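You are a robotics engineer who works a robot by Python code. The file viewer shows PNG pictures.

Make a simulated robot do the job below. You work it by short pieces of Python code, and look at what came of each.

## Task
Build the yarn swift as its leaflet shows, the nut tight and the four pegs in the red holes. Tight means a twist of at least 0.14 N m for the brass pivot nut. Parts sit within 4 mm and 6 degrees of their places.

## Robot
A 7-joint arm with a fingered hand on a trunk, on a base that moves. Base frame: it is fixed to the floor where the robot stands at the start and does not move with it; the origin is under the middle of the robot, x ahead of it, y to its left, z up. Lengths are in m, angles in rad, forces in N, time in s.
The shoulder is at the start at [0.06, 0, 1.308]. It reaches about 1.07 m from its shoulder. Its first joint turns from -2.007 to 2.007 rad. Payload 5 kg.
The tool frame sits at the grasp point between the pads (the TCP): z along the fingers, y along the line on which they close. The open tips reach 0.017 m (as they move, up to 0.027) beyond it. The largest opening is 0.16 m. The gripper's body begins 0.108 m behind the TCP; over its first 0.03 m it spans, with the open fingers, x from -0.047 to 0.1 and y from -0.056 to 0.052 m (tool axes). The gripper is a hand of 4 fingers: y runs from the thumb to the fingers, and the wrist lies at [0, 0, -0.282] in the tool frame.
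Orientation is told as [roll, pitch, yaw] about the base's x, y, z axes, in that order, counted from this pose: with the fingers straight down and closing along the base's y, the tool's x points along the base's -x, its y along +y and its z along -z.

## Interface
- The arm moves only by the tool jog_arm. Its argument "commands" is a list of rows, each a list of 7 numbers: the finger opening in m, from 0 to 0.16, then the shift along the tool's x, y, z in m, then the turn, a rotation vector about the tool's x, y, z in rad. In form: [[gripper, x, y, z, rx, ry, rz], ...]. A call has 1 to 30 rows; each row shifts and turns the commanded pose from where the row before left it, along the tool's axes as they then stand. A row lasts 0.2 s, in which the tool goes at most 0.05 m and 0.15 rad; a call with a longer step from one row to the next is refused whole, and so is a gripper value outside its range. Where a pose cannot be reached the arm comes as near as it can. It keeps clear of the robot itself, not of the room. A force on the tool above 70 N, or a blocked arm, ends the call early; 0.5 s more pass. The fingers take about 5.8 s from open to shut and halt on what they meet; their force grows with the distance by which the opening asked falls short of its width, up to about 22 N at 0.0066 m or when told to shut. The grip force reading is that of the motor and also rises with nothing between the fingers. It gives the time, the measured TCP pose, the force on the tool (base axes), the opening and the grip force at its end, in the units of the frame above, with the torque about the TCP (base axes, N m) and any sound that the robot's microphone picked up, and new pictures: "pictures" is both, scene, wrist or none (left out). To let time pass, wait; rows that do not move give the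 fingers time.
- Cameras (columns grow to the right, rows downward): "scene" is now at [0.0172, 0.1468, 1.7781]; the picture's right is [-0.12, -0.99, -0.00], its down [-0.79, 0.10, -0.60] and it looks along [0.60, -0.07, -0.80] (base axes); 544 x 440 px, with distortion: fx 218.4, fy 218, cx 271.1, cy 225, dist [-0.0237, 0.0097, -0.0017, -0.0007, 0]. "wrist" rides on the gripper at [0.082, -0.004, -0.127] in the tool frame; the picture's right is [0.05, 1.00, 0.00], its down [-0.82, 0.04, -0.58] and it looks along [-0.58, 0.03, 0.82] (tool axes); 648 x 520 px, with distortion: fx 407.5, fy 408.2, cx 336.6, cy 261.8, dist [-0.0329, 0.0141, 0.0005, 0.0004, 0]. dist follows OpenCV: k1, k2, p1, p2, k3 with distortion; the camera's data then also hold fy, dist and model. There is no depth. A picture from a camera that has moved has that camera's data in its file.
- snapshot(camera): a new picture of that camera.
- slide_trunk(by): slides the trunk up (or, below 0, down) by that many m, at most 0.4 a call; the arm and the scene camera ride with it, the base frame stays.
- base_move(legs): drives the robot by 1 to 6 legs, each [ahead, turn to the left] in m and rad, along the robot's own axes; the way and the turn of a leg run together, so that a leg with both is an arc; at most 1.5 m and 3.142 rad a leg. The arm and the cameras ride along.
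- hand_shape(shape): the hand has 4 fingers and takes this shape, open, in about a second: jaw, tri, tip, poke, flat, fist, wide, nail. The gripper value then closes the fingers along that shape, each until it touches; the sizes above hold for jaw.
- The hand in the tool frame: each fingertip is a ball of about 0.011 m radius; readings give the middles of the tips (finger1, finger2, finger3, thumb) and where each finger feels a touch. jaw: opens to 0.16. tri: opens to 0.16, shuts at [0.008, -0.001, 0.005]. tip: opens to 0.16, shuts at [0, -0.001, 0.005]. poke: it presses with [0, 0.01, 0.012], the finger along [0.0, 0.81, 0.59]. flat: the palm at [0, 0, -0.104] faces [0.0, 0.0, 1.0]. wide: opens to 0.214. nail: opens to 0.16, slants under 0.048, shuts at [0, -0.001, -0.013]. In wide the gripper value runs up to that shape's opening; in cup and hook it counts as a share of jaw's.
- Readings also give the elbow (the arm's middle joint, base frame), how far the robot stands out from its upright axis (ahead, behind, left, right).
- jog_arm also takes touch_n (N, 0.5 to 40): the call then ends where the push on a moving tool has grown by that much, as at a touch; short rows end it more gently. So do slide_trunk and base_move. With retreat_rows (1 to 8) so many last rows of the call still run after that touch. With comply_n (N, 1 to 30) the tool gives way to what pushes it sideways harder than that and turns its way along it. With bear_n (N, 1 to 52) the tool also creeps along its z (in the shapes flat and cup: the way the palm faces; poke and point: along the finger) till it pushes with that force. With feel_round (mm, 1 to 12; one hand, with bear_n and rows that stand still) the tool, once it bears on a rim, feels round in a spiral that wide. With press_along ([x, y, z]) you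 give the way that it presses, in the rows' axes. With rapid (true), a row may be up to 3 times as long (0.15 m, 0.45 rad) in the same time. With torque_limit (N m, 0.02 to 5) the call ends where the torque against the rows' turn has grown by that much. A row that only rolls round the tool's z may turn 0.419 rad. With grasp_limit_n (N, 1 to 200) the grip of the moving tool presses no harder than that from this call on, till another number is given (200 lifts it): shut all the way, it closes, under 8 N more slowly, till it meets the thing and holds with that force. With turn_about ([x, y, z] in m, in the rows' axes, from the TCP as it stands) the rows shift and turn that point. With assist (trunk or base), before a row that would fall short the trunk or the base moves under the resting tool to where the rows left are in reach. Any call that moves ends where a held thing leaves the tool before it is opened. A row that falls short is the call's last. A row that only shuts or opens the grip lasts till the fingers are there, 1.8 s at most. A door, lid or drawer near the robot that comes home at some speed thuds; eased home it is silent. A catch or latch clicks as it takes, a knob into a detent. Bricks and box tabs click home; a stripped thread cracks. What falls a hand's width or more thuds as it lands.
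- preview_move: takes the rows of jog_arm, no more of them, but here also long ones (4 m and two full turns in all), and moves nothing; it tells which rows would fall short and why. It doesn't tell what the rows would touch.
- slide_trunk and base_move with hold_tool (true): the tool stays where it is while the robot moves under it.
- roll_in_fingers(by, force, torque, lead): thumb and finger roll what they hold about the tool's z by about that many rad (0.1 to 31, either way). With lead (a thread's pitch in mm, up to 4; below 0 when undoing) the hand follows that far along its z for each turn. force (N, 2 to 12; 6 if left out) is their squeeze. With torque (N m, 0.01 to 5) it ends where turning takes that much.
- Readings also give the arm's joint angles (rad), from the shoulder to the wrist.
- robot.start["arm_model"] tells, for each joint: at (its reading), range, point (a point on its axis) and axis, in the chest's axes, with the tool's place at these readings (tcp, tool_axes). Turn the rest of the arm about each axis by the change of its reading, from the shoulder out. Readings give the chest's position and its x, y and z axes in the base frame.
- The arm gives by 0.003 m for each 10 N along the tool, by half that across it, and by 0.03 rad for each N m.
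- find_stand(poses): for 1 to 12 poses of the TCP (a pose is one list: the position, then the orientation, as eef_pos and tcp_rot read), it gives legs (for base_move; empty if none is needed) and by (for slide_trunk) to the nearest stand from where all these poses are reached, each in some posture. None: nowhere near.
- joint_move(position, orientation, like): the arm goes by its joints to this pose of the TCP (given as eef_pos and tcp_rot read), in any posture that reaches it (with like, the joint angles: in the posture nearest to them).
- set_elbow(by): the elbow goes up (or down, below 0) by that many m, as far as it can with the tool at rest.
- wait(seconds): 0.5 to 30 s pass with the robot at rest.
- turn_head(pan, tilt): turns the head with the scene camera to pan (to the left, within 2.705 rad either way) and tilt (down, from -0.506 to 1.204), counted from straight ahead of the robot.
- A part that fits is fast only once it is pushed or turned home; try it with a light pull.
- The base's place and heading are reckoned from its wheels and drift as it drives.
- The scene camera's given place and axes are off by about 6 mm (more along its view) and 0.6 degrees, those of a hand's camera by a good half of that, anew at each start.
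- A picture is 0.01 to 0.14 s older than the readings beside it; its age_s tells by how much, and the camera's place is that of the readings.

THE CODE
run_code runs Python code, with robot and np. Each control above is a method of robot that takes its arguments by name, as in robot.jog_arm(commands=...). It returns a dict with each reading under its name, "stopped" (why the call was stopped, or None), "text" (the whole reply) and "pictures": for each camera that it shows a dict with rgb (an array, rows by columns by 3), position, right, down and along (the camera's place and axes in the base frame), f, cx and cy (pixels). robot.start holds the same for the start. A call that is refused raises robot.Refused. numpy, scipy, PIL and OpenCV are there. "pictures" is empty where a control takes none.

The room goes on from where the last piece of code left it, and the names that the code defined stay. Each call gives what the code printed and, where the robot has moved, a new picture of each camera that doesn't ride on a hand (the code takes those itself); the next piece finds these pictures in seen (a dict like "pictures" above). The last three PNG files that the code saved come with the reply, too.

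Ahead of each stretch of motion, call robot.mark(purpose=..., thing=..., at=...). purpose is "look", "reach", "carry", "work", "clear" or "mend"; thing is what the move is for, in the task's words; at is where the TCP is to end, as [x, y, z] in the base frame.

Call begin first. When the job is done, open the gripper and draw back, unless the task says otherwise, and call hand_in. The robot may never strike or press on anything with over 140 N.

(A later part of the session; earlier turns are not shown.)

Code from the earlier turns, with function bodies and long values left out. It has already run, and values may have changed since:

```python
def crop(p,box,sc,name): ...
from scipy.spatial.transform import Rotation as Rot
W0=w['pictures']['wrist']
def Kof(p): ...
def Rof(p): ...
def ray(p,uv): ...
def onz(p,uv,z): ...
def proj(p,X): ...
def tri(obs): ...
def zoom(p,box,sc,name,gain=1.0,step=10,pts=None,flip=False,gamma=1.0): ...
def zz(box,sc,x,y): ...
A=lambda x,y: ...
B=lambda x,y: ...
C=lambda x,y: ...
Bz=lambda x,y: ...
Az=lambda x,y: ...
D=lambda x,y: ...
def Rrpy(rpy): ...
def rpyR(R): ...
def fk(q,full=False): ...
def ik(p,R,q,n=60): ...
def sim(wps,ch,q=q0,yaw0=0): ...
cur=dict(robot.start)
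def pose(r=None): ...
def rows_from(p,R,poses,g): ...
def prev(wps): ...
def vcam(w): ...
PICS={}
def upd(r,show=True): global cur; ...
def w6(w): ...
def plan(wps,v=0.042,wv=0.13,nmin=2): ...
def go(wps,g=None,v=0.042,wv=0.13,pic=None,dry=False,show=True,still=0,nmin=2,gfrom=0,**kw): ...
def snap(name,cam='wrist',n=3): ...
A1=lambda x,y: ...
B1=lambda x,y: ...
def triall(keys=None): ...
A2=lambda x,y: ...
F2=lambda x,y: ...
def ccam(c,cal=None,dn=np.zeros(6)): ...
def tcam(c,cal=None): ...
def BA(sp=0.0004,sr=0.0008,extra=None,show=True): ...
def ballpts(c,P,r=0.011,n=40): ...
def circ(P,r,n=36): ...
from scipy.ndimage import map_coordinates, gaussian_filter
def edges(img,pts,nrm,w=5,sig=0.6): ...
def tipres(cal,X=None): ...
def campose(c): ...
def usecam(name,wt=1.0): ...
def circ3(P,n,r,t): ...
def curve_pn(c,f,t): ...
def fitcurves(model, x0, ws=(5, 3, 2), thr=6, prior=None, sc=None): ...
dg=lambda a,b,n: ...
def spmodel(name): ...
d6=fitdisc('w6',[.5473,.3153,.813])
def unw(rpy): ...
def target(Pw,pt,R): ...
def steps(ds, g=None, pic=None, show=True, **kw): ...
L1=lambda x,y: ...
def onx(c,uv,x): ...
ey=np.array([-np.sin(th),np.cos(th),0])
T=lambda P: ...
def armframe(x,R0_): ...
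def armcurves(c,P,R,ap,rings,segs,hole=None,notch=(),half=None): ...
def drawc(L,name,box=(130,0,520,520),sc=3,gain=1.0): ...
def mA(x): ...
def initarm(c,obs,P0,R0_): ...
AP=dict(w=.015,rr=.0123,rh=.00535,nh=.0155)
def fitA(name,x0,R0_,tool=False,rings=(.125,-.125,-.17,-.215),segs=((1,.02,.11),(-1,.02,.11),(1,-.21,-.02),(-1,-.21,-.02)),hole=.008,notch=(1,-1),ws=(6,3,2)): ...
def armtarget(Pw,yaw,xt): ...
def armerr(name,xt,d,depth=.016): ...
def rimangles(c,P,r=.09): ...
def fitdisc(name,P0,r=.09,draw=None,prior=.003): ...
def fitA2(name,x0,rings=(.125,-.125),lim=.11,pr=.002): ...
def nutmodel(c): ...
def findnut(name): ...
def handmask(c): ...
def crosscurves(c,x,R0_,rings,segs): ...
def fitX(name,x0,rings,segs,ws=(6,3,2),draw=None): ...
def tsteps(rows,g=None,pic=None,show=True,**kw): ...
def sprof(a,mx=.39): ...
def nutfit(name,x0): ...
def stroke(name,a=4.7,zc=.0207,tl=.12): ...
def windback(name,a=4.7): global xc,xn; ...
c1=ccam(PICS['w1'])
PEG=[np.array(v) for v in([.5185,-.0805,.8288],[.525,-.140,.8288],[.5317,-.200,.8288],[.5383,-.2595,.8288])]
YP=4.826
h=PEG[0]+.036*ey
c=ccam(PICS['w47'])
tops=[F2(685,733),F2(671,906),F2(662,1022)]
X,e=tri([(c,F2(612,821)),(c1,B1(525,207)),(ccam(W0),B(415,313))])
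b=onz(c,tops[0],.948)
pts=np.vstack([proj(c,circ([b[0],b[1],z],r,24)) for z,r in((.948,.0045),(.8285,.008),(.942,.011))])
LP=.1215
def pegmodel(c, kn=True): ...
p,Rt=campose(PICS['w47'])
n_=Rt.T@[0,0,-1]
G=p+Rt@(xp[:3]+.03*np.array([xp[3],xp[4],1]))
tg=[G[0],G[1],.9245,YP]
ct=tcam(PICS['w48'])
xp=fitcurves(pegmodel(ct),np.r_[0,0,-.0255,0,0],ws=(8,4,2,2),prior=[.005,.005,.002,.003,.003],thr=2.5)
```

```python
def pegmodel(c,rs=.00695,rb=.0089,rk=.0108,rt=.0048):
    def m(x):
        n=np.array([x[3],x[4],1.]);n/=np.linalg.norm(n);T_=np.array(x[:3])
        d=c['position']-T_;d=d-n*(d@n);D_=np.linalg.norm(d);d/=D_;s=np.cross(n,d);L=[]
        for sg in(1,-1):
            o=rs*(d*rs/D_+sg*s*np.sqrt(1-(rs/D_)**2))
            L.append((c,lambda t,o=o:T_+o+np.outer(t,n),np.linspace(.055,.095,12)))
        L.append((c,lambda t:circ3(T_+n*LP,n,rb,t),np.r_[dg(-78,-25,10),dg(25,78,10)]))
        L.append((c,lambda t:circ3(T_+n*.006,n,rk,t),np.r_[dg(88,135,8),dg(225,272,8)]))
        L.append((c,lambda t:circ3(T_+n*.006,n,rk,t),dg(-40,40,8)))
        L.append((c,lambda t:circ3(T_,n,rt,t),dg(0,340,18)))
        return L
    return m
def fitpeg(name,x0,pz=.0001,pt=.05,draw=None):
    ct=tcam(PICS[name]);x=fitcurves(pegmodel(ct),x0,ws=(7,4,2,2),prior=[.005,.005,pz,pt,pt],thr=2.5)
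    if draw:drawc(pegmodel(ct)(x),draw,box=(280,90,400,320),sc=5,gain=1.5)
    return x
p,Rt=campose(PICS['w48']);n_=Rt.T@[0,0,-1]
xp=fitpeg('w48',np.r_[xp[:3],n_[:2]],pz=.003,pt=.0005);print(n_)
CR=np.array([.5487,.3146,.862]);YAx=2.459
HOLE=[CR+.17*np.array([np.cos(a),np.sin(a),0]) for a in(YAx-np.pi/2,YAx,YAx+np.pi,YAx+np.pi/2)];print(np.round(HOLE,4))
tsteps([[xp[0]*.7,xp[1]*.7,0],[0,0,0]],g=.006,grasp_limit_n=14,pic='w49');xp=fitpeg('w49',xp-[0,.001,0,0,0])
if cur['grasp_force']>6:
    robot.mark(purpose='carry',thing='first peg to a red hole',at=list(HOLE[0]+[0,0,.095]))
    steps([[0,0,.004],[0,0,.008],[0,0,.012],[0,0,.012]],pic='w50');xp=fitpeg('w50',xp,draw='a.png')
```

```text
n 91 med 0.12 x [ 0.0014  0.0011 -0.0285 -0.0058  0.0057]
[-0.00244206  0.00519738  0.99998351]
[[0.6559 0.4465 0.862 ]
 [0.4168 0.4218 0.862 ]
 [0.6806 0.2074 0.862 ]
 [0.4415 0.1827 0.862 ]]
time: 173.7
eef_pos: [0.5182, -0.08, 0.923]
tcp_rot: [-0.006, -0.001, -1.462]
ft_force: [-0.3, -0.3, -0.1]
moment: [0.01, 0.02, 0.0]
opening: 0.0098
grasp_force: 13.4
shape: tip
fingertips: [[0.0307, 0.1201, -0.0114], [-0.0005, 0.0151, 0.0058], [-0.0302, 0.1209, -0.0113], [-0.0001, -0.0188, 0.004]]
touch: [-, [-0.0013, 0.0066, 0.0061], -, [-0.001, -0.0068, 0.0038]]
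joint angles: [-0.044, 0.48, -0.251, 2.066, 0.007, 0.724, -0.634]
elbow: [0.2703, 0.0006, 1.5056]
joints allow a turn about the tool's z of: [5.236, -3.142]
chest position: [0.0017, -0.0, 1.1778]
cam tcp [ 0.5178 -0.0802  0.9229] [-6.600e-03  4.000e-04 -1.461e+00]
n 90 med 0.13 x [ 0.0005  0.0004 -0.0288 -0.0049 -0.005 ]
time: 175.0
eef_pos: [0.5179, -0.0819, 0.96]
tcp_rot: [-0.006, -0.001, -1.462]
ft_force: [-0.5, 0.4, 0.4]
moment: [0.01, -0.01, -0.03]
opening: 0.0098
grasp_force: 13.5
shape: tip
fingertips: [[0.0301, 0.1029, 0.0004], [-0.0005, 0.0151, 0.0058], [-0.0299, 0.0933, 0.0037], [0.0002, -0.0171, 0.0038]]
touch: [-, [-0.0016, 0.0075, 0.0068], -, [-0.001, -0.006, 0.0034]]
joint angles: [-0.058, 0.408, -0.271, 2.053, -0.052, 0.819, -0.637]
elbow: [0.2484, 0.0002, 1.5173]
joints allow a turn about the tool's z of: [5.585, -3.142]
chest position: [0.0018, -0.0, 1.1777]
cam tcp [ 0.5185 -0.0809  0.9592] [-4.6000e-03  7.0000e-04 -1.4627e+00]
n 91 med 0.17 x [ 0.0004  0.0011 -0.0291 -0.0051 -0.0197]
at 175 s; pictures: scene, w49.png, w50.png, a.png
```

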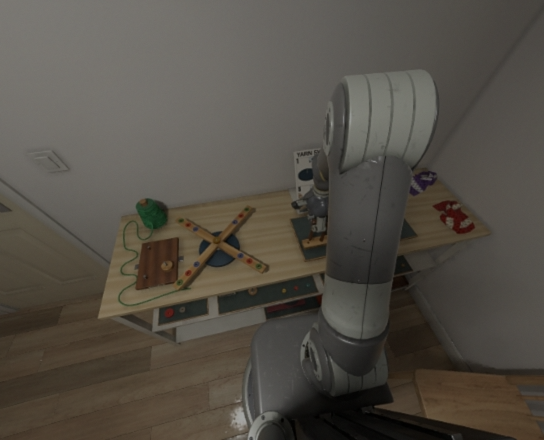

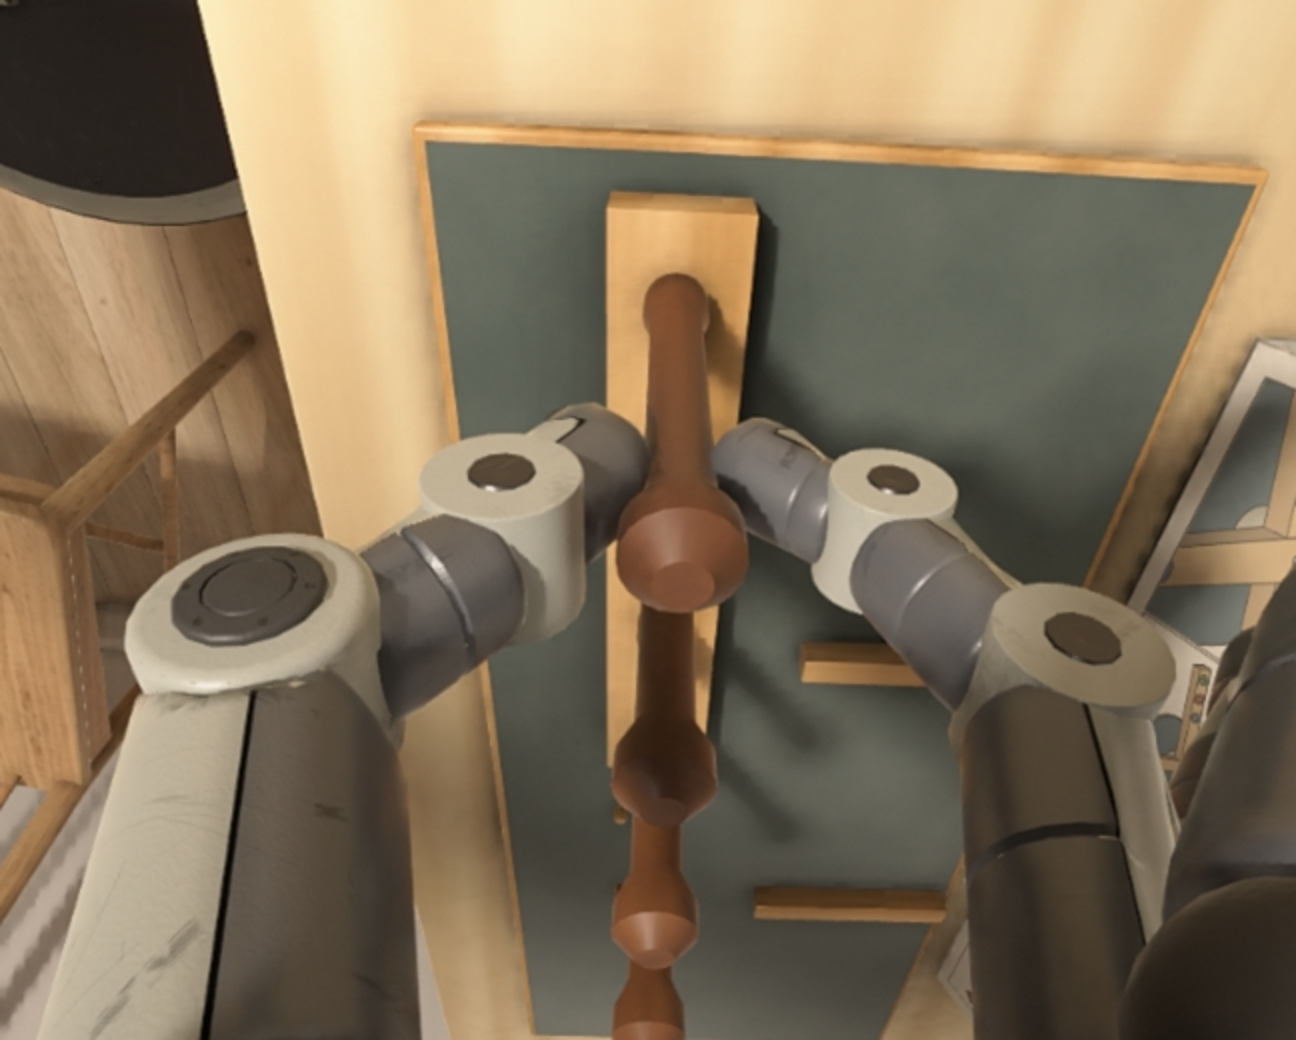

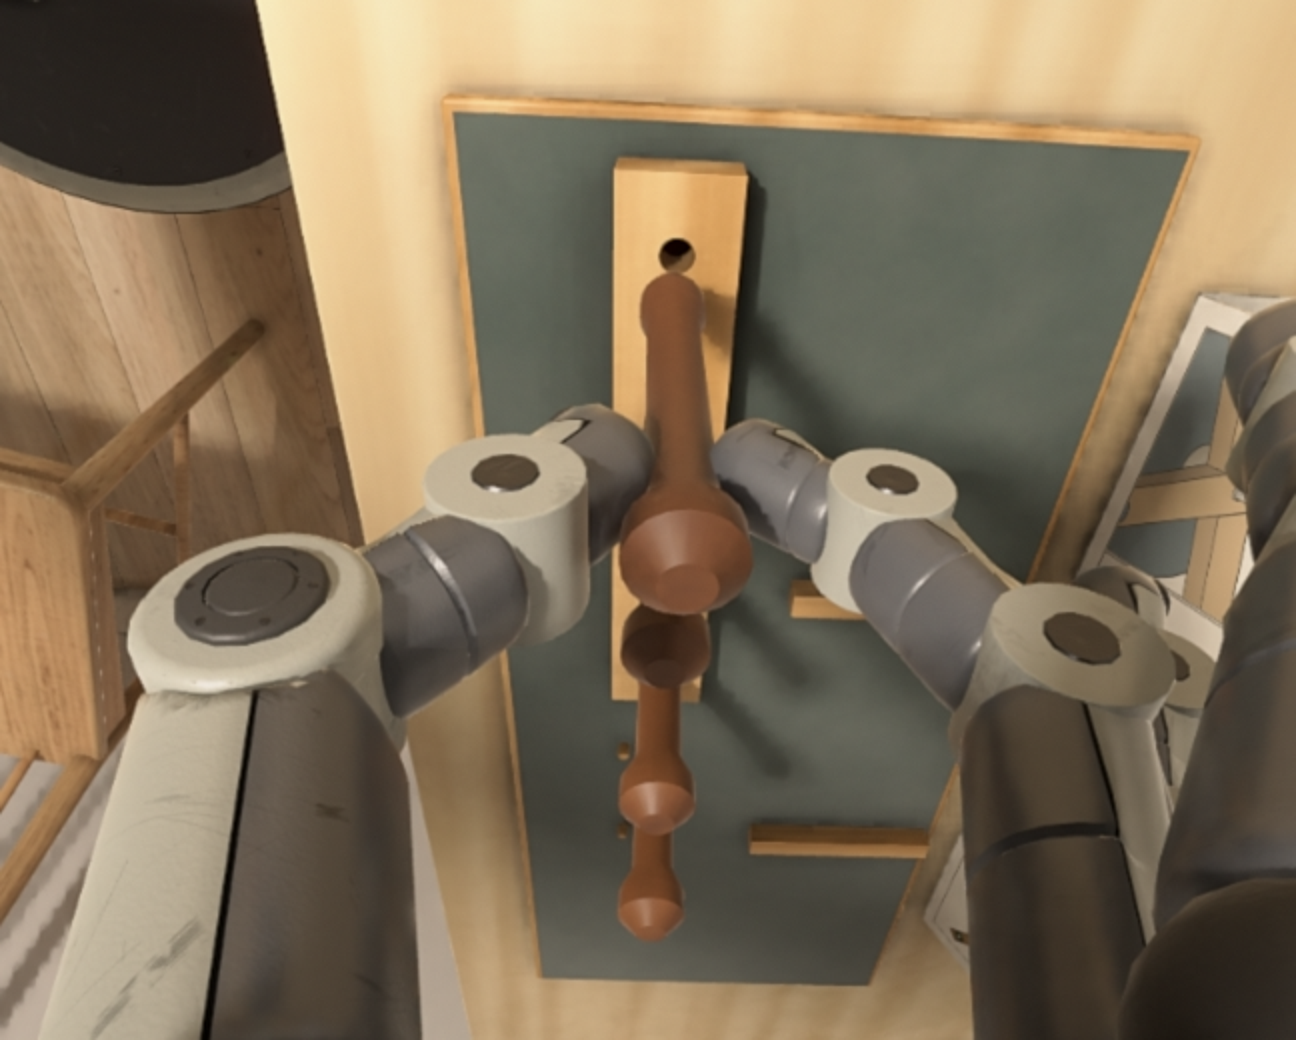

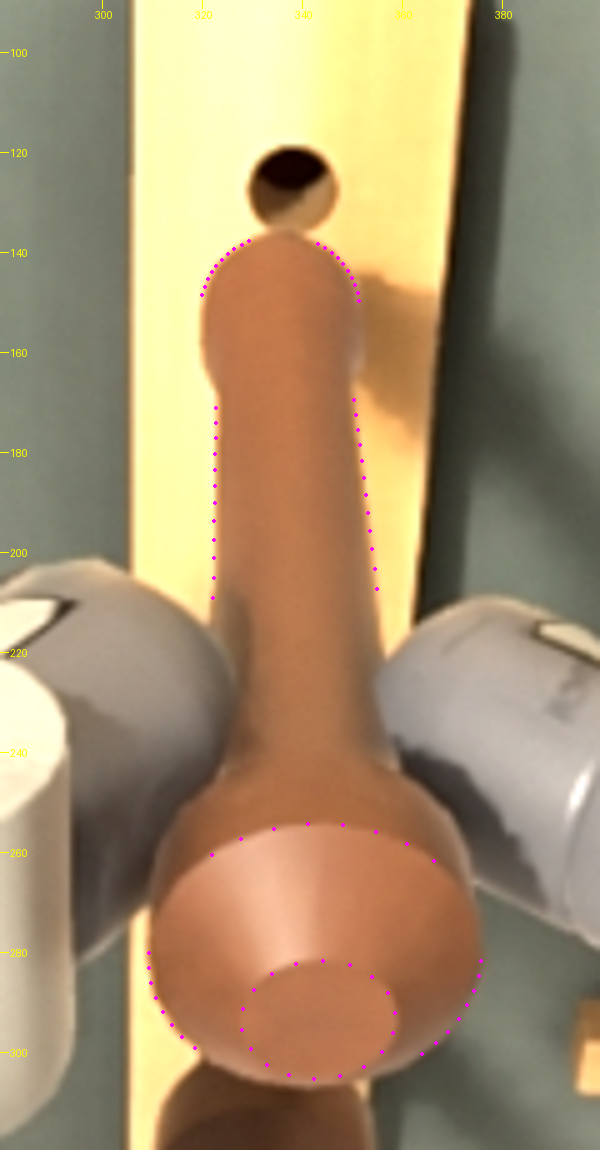

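```python
c48=tcam(PICS['w48']);x48=fitpeg('w48',np.array([.0014,.0011,-.0285,-.005,.005]));b48=x48[:3]+LP*np.array([x48[3],x48[4],1])
m48=(onz(c48,F2(612,205),b48[2])+onz(c48,F2(764,211),b48[2]))/2;c50=tcam(PICS['w50']);z50=b48[2]+.0365
m50=(onz(c50,F2(614,170),z50)+onz(c50,F2(748,176),z50))/2
print('peg-rack',(b48-m48).round(4),'hole-rack',(onz(c50,zz((280,90),5,293,189),z50)-m50).round(4),np.linalg.norm(onz(c48,F2(612,205),b48[2])-onz(c48,F2(764,211),b48[2])))
LT=.015
def pegtarget(Pw,xp):
    n=np.array([xp[3],xp[4],1.]);n/=np.linalg.norm(n)
    Rw=Rrpy([0,0,YP])@Rot.from_rotvec(np.cross(n,[0,0,1])).as_matrix()
    return target(Pw,xp[:3]+n*(LP+LT),Rw)
def fithole(name,H,draw=None):
    c=ccam(PICS[name]);u=(H-CR)/np.linalg.norm(H-CR);Rh=Rrpy([0,0,np.arctan2(u[1],u[0])+np.pi])
    ct=tcam(PICS[name]);n=np.array([xp[3],xp[4],1.]);ax=proj(ct,xp[:3]+np.outer(np.linspace(0,LP,40),n));rad=np.linspace(38,20,40)
    sat=handmask(c)
    def raw(x):
        P,R=armframe(x,Rh);L=[]
        for s in(-.045,0,.045):L.append((c,lambda t,s=s:P+circ3([s,0,0],[0,0,1],AP['rr'],t)@R.T,dg(0,354,60)))
        for sg in(1,-1):L.append((c,lambda t,sg=sg:P+np.c_[t,0*t+sg*.015,0*t]@R.T,np.arange(-.13,.058,.004)))
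        return L
    x0=np.r_[H,0,0,0];keep=[]
    for cc,f,t in raw(x0):
        P=proj(cc,f(t));d=np.linalg.norm(P[:,None]-ax[None],axis=2)-rad
        keep.append((d.min(1)>2)&(P[:,1]<195)&(P[:,1]>4)&(P[:,0]<570)&(P[:,0]>4))
    m=lambda x:[(cc,f,t[k]) for (cc,f,t),k in zip(raw(x),keep) if k.sum()>1]
    g=gaussian_filter(c['rgb'].astype(float),(1,1,0));G=np.minimum(np.sqrt(sum(np.gradient(g[:,:,k],axis=a)**2 for k in range(3) for a in(0,1))),30);best=(-1,None)
    for dx in np.arange(-.006,.0061,.001):
        for dy in np.arange(-.006,.0061,.001):
            x=x0+[dx,dy,0,0,0,0];P=np.vstack([proj(cc,f(t)) for cc,f,t in m(x)]);s=map_coordinates(G,[P[:,1],P[:,0]],order=1).mean()
            if s>best[0]:best=(s,x)
    x=fitcurves(m,best[1],ws=(2.5,2,1.5),prior=[.01,.01,.001,.002,.002,.05])
    if draw:drawc(m(x),draw,box=(200,0,480,240),sc=4)
    return x[:3]
def pegerr(name,H):
    p,Rt=campose(PICS[name]);n=Rt@np.array([xp[3],xp[4],1.]);tip=p+Rt@xp[:3]+n*(LP+LT);print('hole-tip',(H-tip).round(4),'axis',n.round(3));return H-tip
tg=pegtarget(HOLE[0]+[0,0,.022],xp);print(np.round(tg,4))
wp=[[.52,-.04,.995,YP],[.57,.16,1.02,YP],[.64,.385,1.012]+tg[3:],tg]
go(wp,dry=True)
go(wp,pic='w51');usecam('w51');xp=fitpeg('w51',xp);H=fithole('w51',HOLE[0],'a.png');e=pegerr('w51',H)
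```

```text
n 91 med 0.09 x [ 0.0014  0.0011 -0.0285 -0.006   0.006 ]
peg-rack [-0.0254  0.0002 -0.    ] hole-rack [-0.0246  0.0001  0.    ] 0.03964524376642102
[0.6554 0.4462 0.9914 0.0197 0.0051 4.8261]
16 every row is in reach
fingertips at the last pose, as now bent (base frame): [[0.754, 0.489, 0.99], [0.67, 0.449, 0.984], [0.752, 0.428, 0.987], [0.638, 0.445, 0.985]]
time: 178.6
eef_pos: [0.6547, 0.4483, 0.9877]
tcp_rot: [0.017, 0.001, -1.455]
ft_force: [-0.1, 0.2, 0.1]
moment: [0.0, 0.02, 0.01]
opening: 0.0098
grasp_force: 13.2
shape: tip
fingertips: [[0.0296, 0.0956, 0.0035], [-0.0005, 0.0151, 0.0058], [-0.0298, 0.0947, 0.0037], [0.0002, -0.0171, 0.0038]]
touch: [-, [-0.0005, 0.0068, 0.0063], -, [-0.0016, -0.007, 0.0045]]
joint angles: [-0.71, 1.03, -0.148, 0.833, -0.318, 1.511, 0.044]
elbow: [0.33, 0.2282, 1.3442]
joints allow a turn about the tool's z of: [3.316, -3.316]
chest position: [0.0017, 0.0004, 1.1776]
cam tcp [0.6534 0.4478 0.9876] [ 1.6600e-02 -7.0000e-04 -1.4544e+00]
n 90 med 0.14 x [ 0.0004  0.0013 -0.0291 -0.0036 -0.0236]
n 194 med 0.04 x [ 6.564e-01  4.462e-01  8.621e-01 -2.000e-04  1.000e-04 -1.400e-03]
hole-tip [ 0.0031 -0.0013 -0.0181] axis [-0.006 -0.005 -1.   ]
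at 179 s; pictures: scene, w51.png, a.png
```

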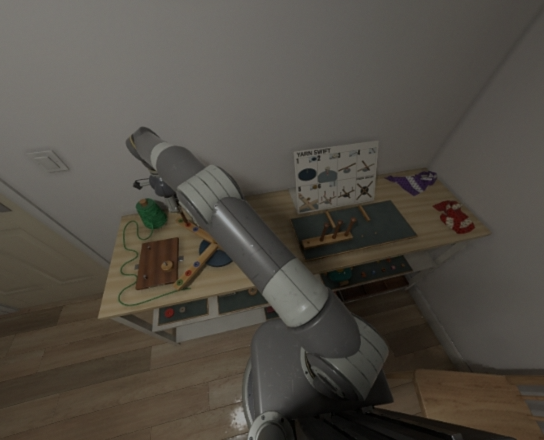

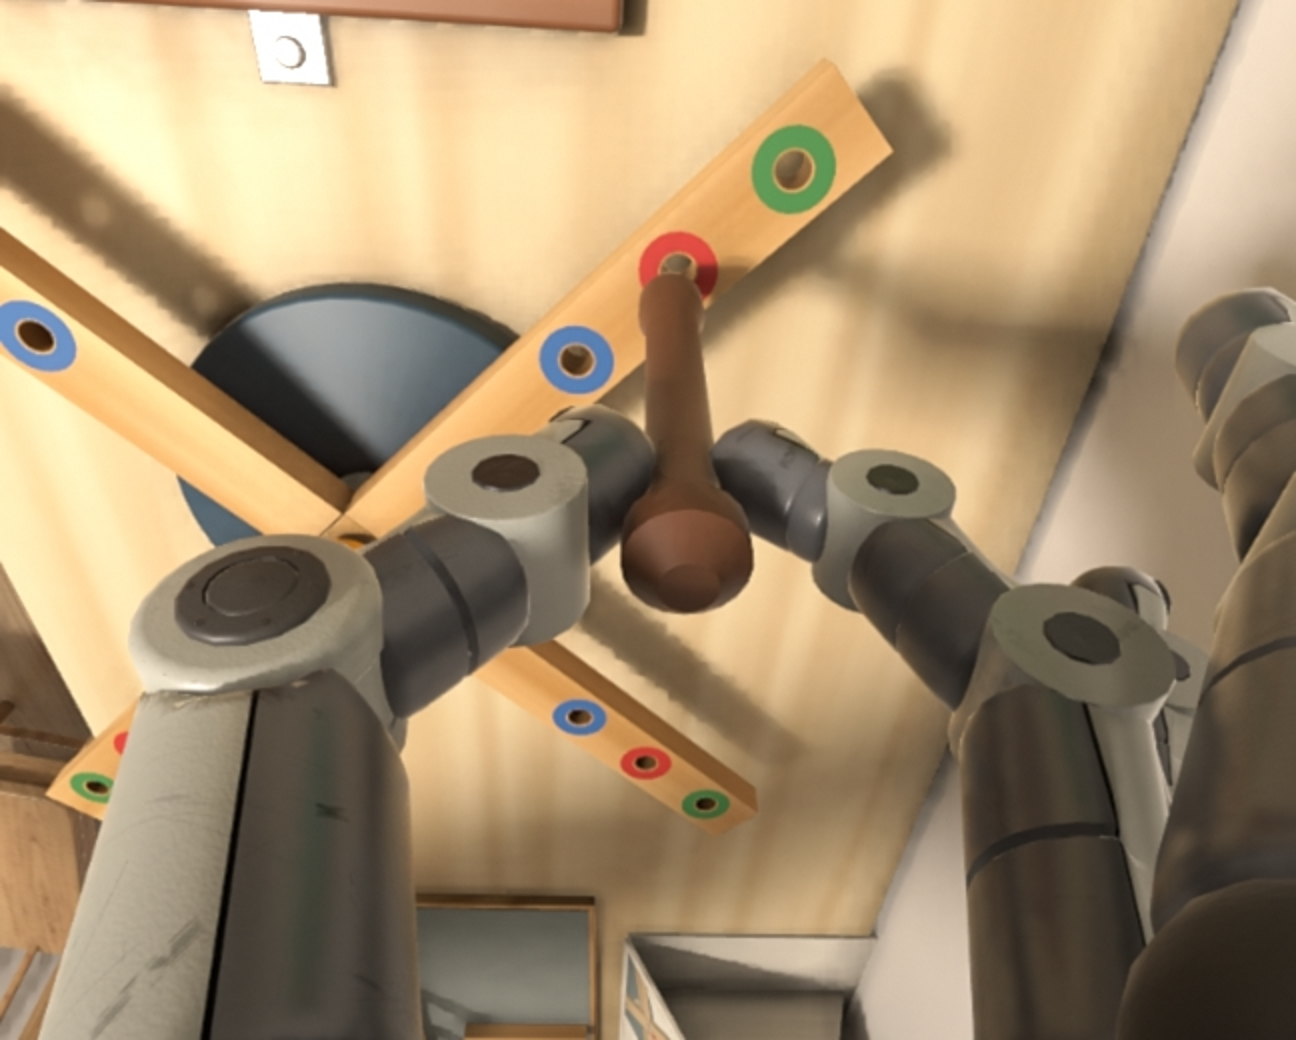

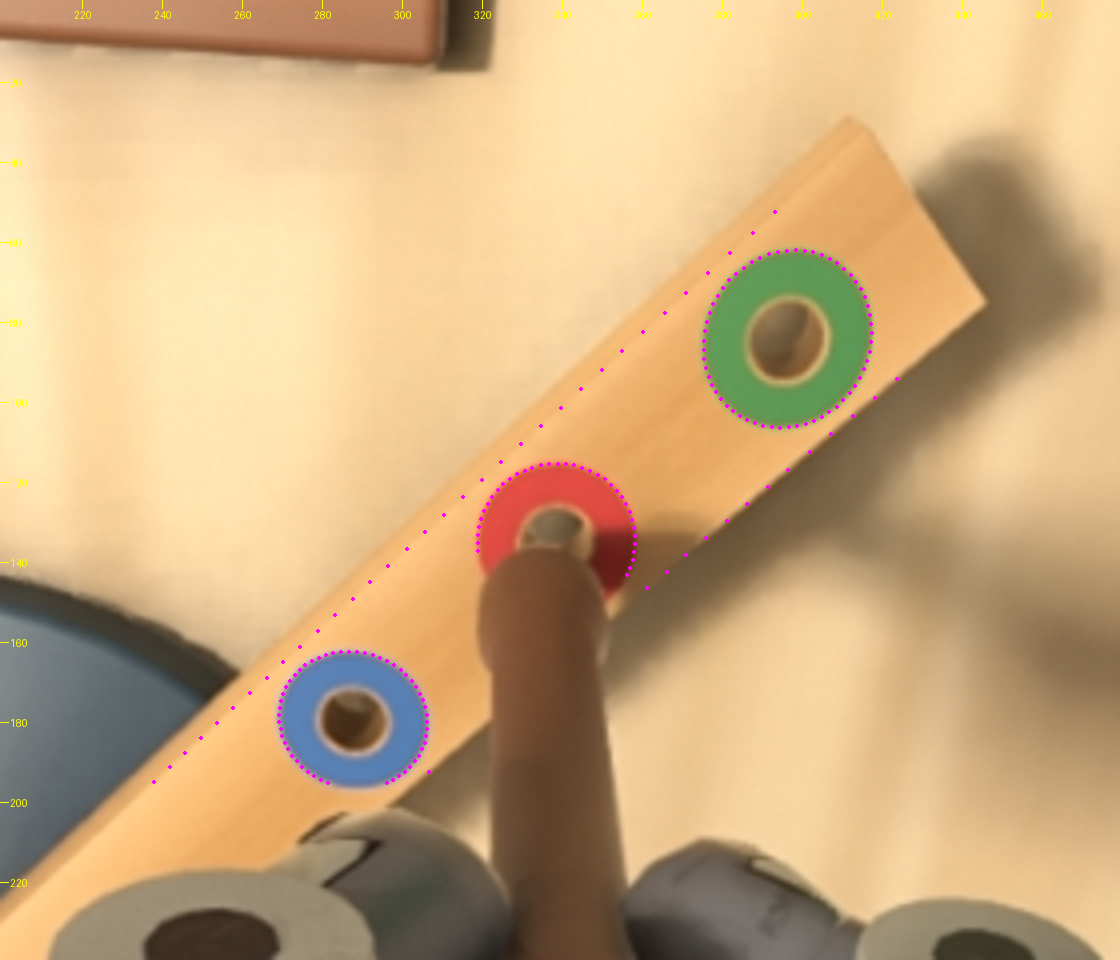

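```python
BI=np.array([0,-.0004,0])
def insert(k,e,H,n0):
    global xp
    d=e+BI+[0,0,.004]
    steps([d*[.5,.5,.3],d*[.4,.4,.45],d*[.1,.1,.25]],pic=f'w{n0}',show=False)
    xp=fitpeg(f'w{n0}',xp);H=fithole(f'w{n0}',H);e=pegerr(f'w{n0}',H)+BI
    if np.linalg.norm(e[:2])>.003 or e[2]>0:print('check');return H
    n=int(np.ceil((-e[2]+LT+.002-.0015)/.0025))
    r=steps([[e[0]*.9,e[1]*.9,-.0015]]+[[0,0,-.0025]]*n,touch_n=2.5,pic=f'w{n0+1}')
    xp=fitpeg(f'w{n0+1}',xp);H=fithole(f'w{n0+1}',H,'a.png');pegerr(f'w{n0+1}',H);return H
H=insert(0,e,H,52)
```

```text
cam tcp [0.6574 0.4469 0.9743] [ 0.0192  0.0031 -1.4545]
n 89 med 0.14 x [ 0.0004  0.0013 -0.0291 -0.0026 -0.0238]
n 155 med 0.04 x [ 6.561e-01  4.480e-01  8.633e-01 -3.000e-04  7.000e-04 -4.100e-03]
hole-tip [-0.0014  0.0008 -0.0036] axis [-0.005 -0.    -1.   ]
time: 181.9
eef_pos: [0.657, 0.4457, 0.9516]
tcp_rot: [0.02, 0.001, -1.456]
ft_force: [0.0, -0.1, -0.9]
moment: [0.0, -0.02, 0.01]
opening: 0.0097
grasp_force: 13.0
shape: tip
fingertips: [[0.0296, 0.0956, 0.0035], [-0.0005, 0.0151, 0.0058], [-0.0298, 0.0947, 0.0037], [0.0002, -0.0171, 0.0038]]
touch: [-, [-0.0007, 0.007, 0.005], -, [-0.0003, -0.0064, 0.0038]]
joint angles: [-0.702, 1.068, -0.138, 0.852, -0.291, 1.435, 0.066]
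elbow: [0.3373, 0.2282, 1.3295]
joints allow a turn about the tool's z of: [3.316, -3.316]
chest position: [0.0015, 0.0001, 1.1776]
cam tcp [0.6581 0.4464 0.9528] [ 0.019   0.0023 -1.4544]
n 90 med 0.37 x [ 0.0009  0.0013 -0.03    0.0339 -0.0245]
n 122 med 0.05 x [ 6.581e-01  4.469e-01  8.592e-01  6.000e-04 -2.280e-02  8.800e-03]
hole-tip [ 0.0007 -0.0053  0.0129] axis [-0.01   0.035 -1.   ]
at 182 s; pictures: scene, w52.png, w53.png, a.png
```

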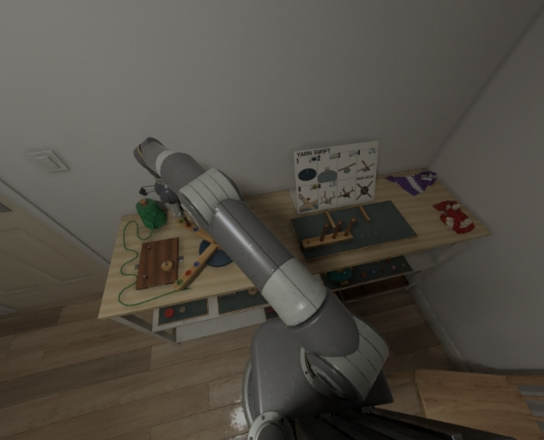

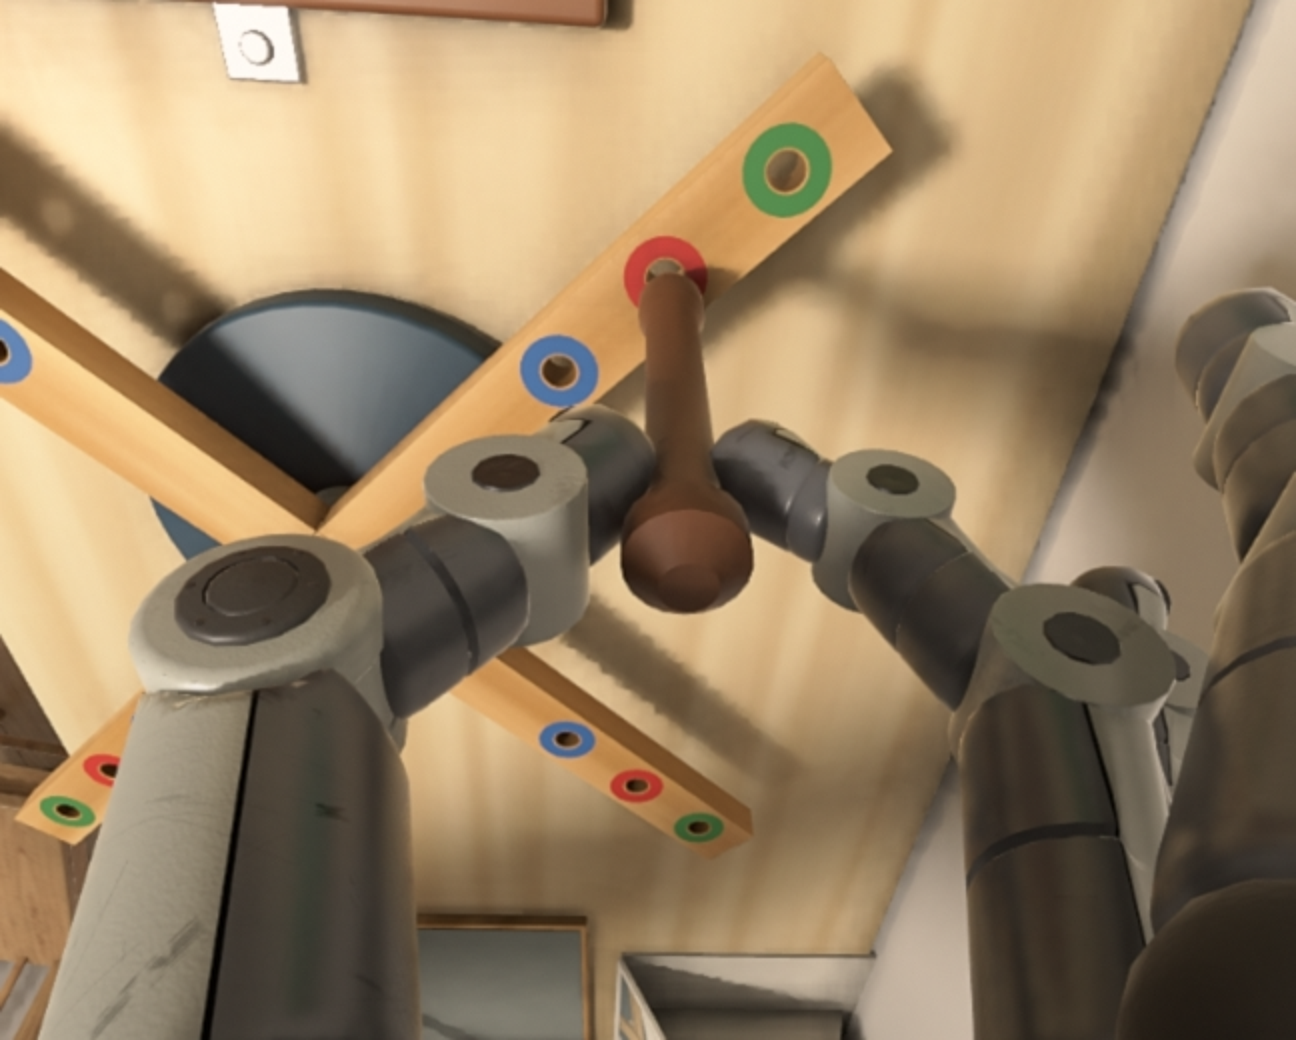

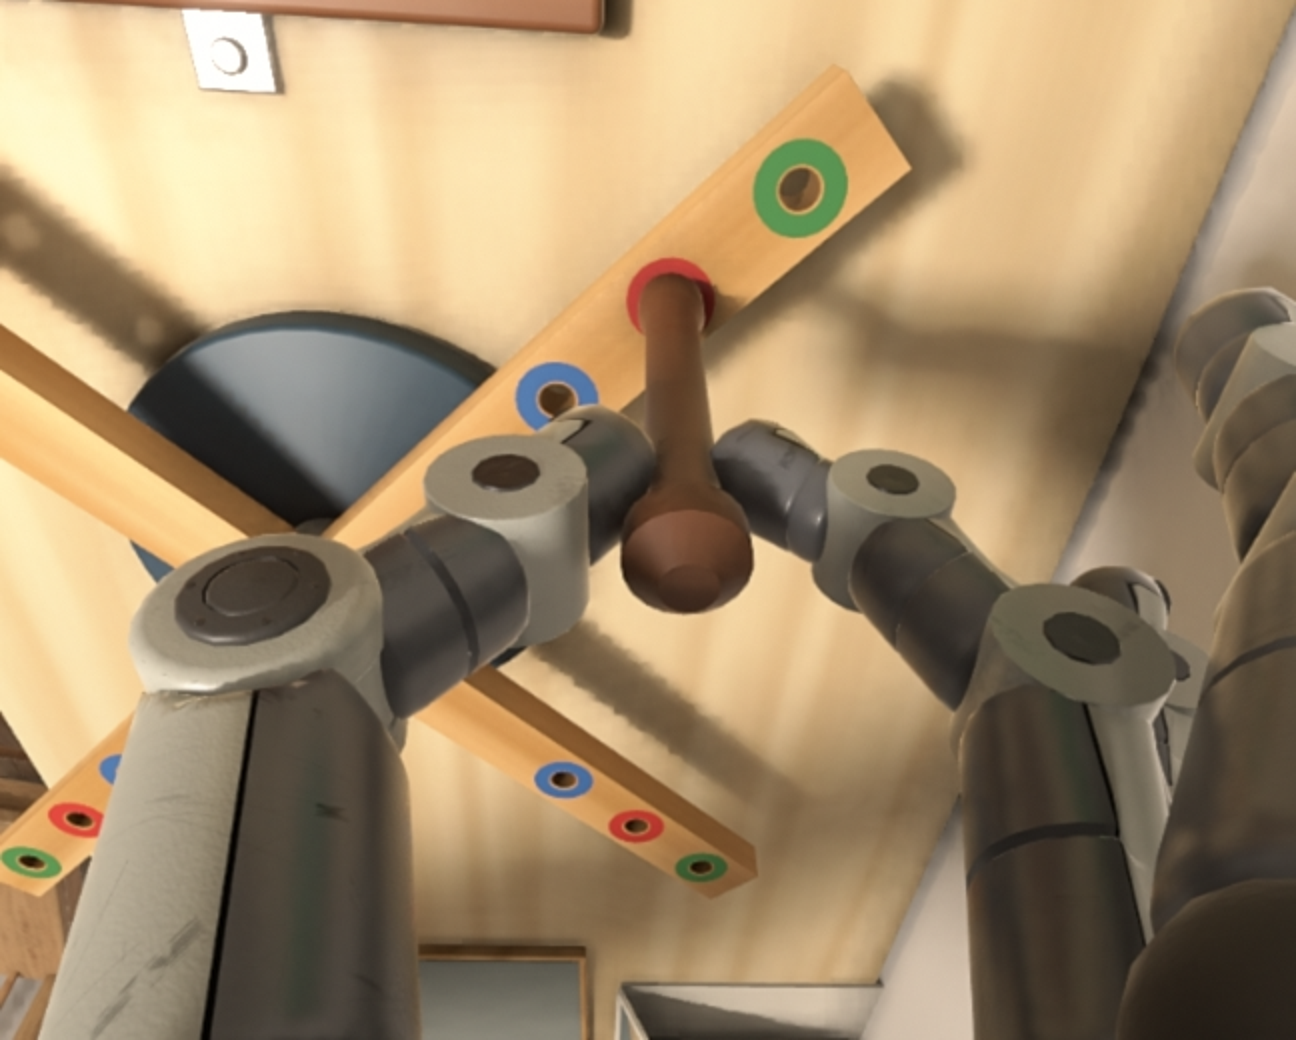

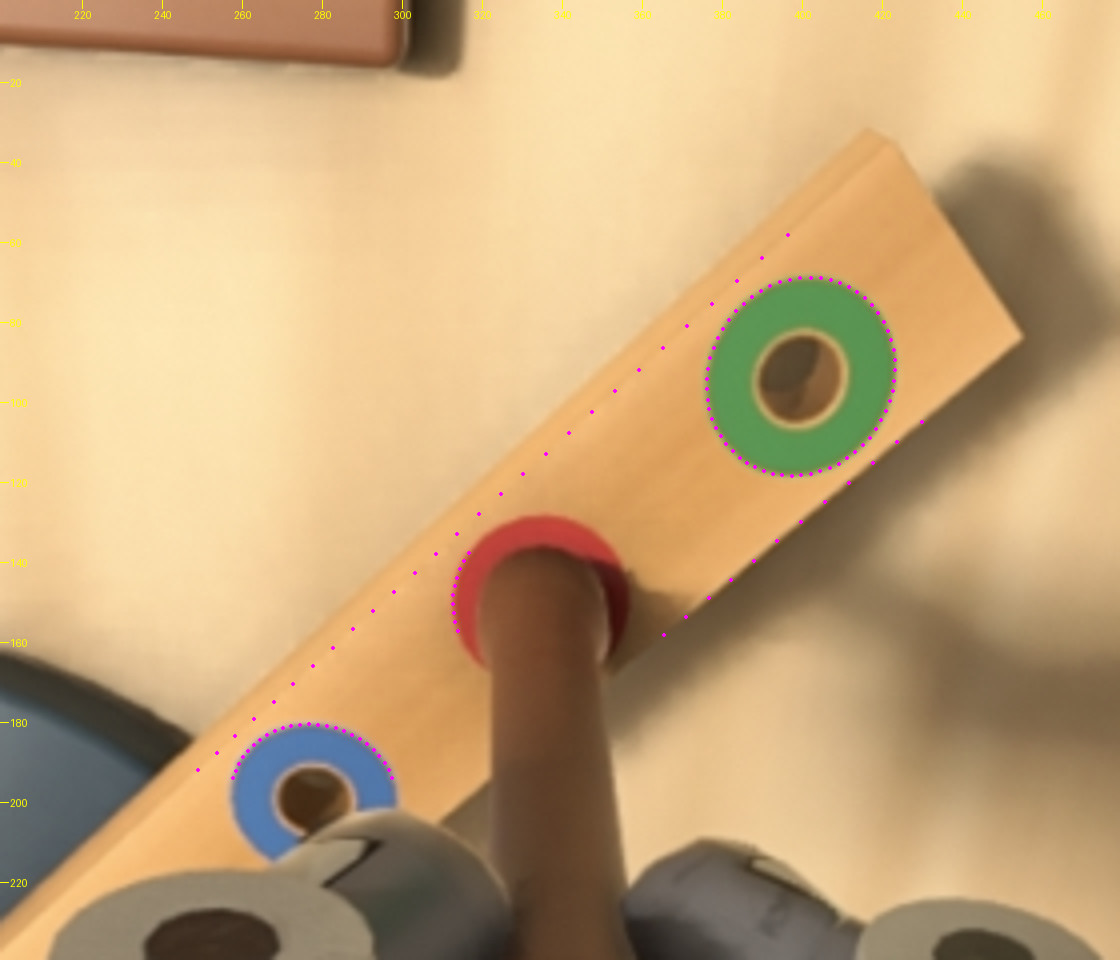

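```python
xp=fitpeg('w52',np.array([.0004,.0013,-.0291,-.0026,-.0238]))
def fitpeg(name,x0,pz=.0001,pt=.05,draw=None,ws=(7,4,2,2)):
    ct=tcam(PICS[name]);x=fitcurves(pegmodel(ct),x0,ws=ws,prior=[.005,.005,pz,pt,pt],thr=2.5)
    if draw:drawc(pegmodel(ct)(x),draw,box=(280,90,400,320),sc=5,gain=1.5)
    return x
xp=fitpeg('w53',xp,ws=(2.5,2));H=fithole('w53',H);pegerr('w53',H)
robot.mark(purpose='work',thing='first peg: press it home',at=[.657,.446,.949])
r=steps([[0,0,-.001]]*6,touch_n=4,pic='w54')
xp=fitpeg('w54',xp,ws=(2.5,2));H=fithole('w54',H-[0,0,.002],'a.png');pegerr('w54',H)
for n in('w52','w53','w54'):fitdisc(n,d6)
```

```text
n 89 med 0.14 x [ 0.0004  0.0013 -0.0291 -0.0026 -0.0238]
n 90 med 0.11 x [ 0.0003  0.0013 -0.0291 -0.0011 -0.0239]
n 142 med 0.05 x [ 6.581e-01  4.469e-01  8.592e-01  4.000e-04 -2.460e-02 -3.900e-03]
hole-tip [-0.      0.0001  0.0138] axis [-0.005  0.001 -1.   ]
time: 183.4
eef_pos: [0.6577, 0.4447, 0.9503]
tcp_rot: [0.02, 0.001, -1.456]
ft_force: [-0.1, 0.9, 3.1]
moment: [0.03, -0.01, -0.03]
opening: 0.0097
grasp_force: 13.0
shape: tip
fingertips: [[0.0296, 0.0956, 0.0035], [-0.0005, 0.0151, 0.0058], [-0.0298, 0.0947, 0.0037], [0.0002, -0.0171, 0.0038]]
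touch: [-, [-0.0011, 0.0063, 0.0059], -, [-0.0002, -0.0067, 0.0041]]
joint angles: [-0.7, 1.07, -0.136, 0.857, -0.286, 1.422, 0.07]
elbow: [0.3354, 0.2282, 1.3306]
joints allow a turn about the tool's z of: [3.316, -3.316]
chest position: [0.0016, 0.0001, 1.1777]
cam tcp [0.6586 0.4462 0.9478] [ 0.0192  0.0024 -1.4532]
n 89 med 0.13 x [ 0.      0.0016 -0.0291  0.0028 -0.03  ]
n 113 med 0.04 x [ 6.582e-01  4.470e-01  8.542e-01  3.000e-04 -5.200e-02 -7.300e-03]
hole-tip [0.0001 0.0001 0.0139] axis [-0.011  0.004 -1.   ]
disc n 18 12 med 0.35 [0.5481 0.3131 0.8126]
disc n 9 2 med 0.19 [0.5503 0.3122 0.8141]
disc n 3 2 med 0.4 [0.5504 0.3124 0.8131]
at 183 s; pictures: scene, w54.png, a.png
```

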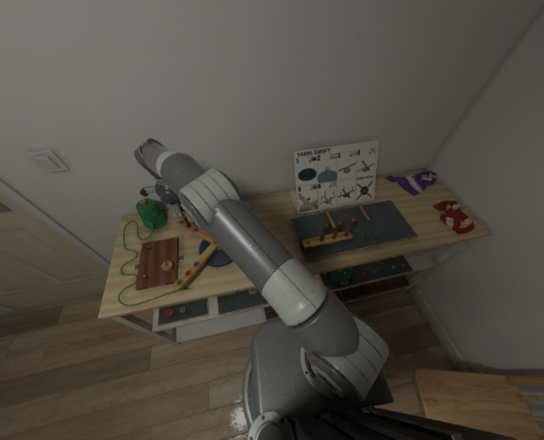

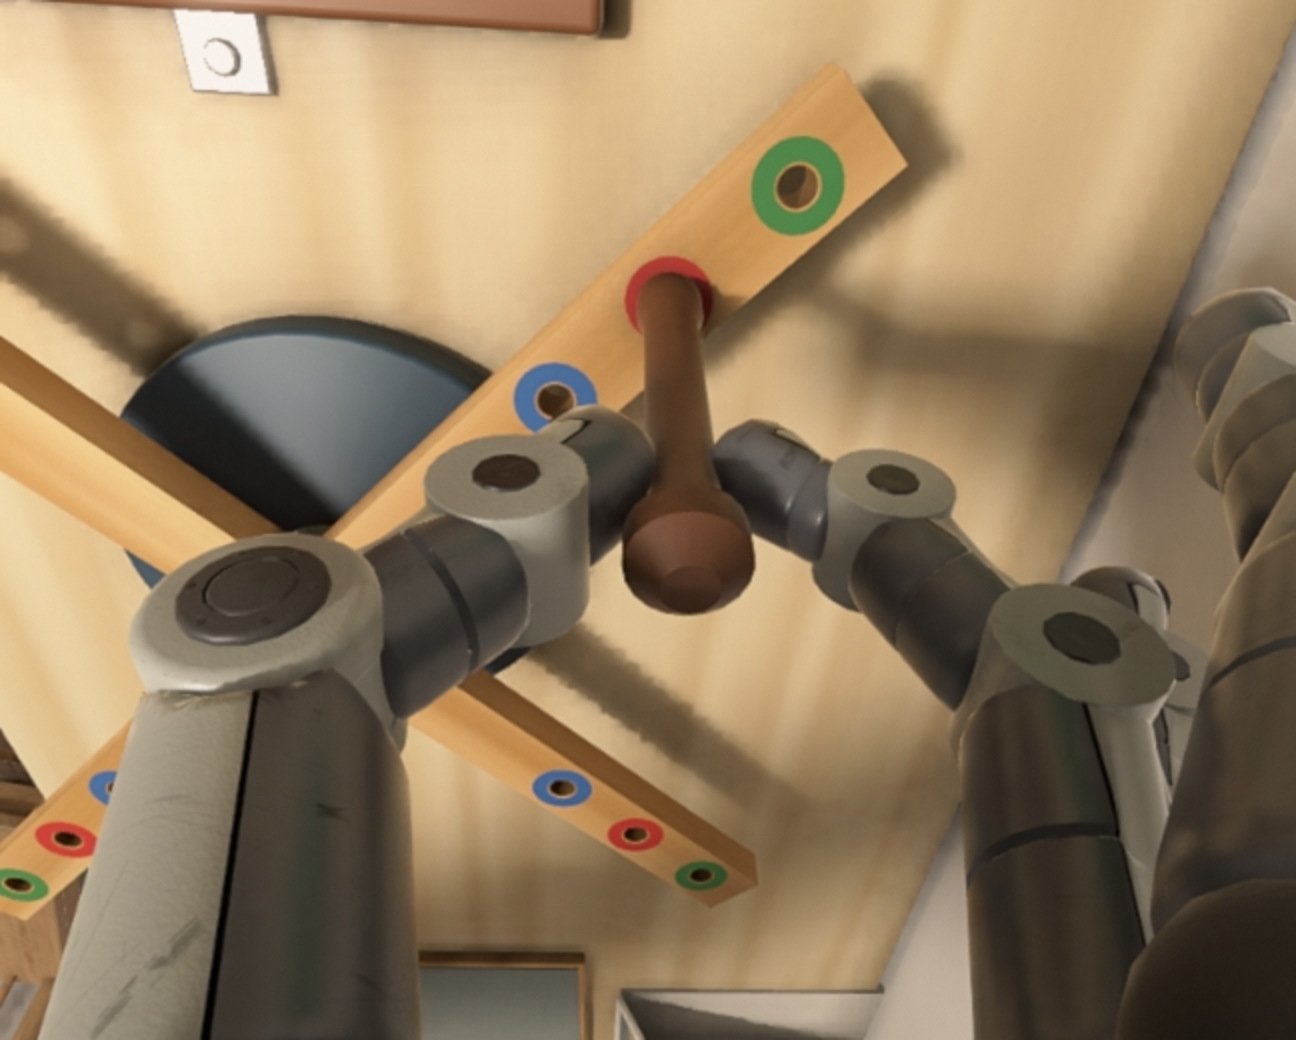

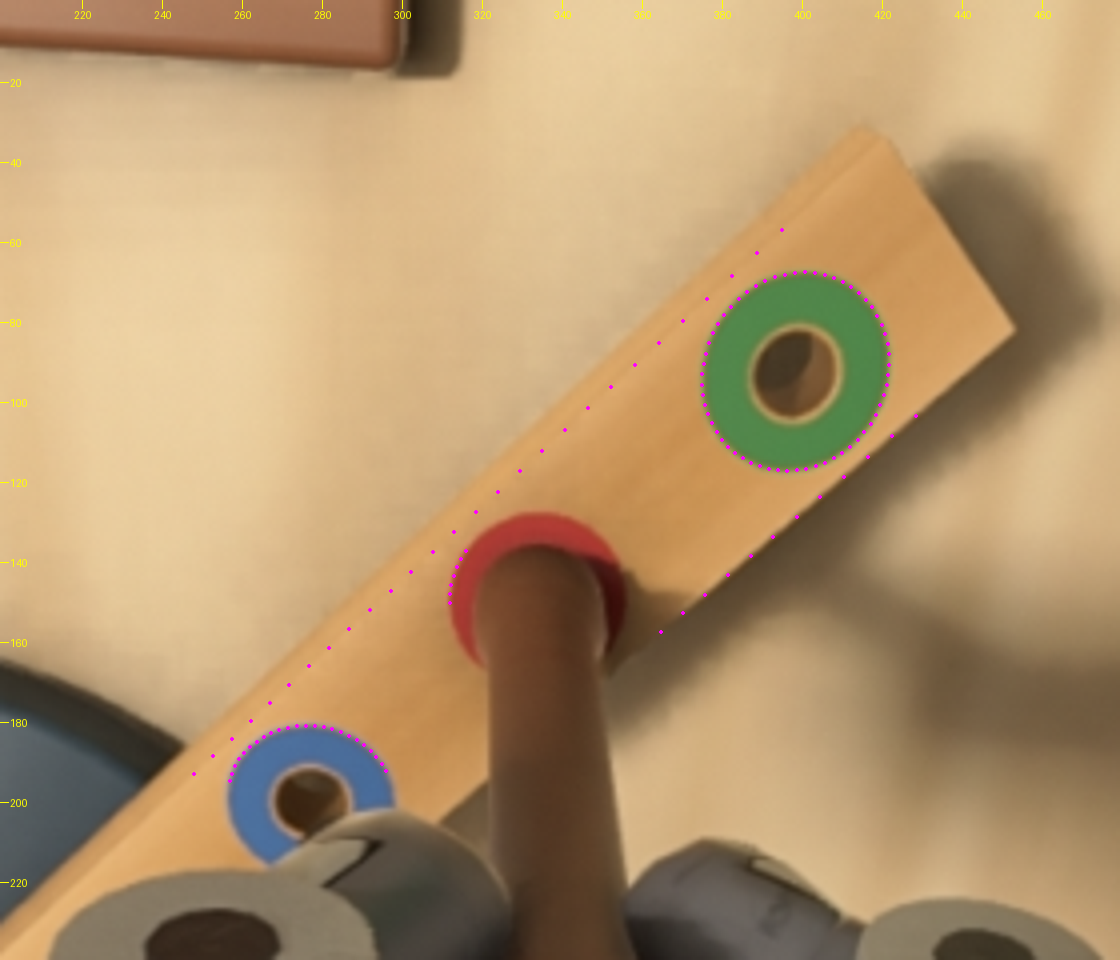

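```python
robot.mark(purpose='clear',thing='first peg',at=[.66,.40,.957])
steps([[-.0003,0,.002],[-.0004,0,.0035],[0,0,.002]],show=False)
tsteps([[0,0,0]],g=.03,show=False,pic='w55')
xq=fitpeg('w55',xp,pz=.003,ws=(4,2,2));H=fithole('w55',HOLE[0])
PEG=[np.array(v) for v in([.5183,-.0803,.8288],[.5251,-.1402,.8288],[.5319,-.1998,.8288],[.5386,-.2594,.8288])]
def fetch(k,via,n0):
    global xp
    tg=[PEG[k][0],PEG[k][1],.9245,YP];h=PEG[k]+.05*ey
    robot.mark(purpose='reach',thing=['first','second','third','fourth'][k]+' peg',at=tg[:3])
    go(via+[[h[0],h[1],.9255,YP],tg],pic=f'w{n0}',show=False);usecam(f'w{n0}')
    p,Rt=campose(PICS[f'w{n0}']);n_=Rt.T@[0,0,-1]
    xp=fitpeg(f'w{n0}',np.r_[Rt.T@(PEG[k]+[0,0,.1222]-p),n_[:2]],pz=.002,pt=.0005,ws=(8,4,2,2),draw='a.png')
p,_=pose();v1=p-.045*ey
fetch(1,[[v1[0],v1[1],.957,YP],[.57,.12,.945,YP]],56);snap('s56','scene');
```

```text
cam tcp [0.6554 0.4462 0.9541] [ 0.0172  0.0024 -1.4544]
n 89 med 0.12 x [ 0.0002  0.0004 -0.0307 -0.0052 -0.0183]
n 125 med 0.05 x [ 6.550e-01  4.461e-01  8.625e-01  2.000e-04 -1.000e-04 -9.000e-04]
cam tcp [ 0.5252 -0.1404  0.9274] [ 2.5000e-03 -5.0000e-04 -1.4583e+00]
n 90 med 0.11 x [ 0.0012 -0.0003 -0.0243 -0.0031 -0.0026]
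at 190 s; pictures: scene, w56.png, a.png, s56.png
```

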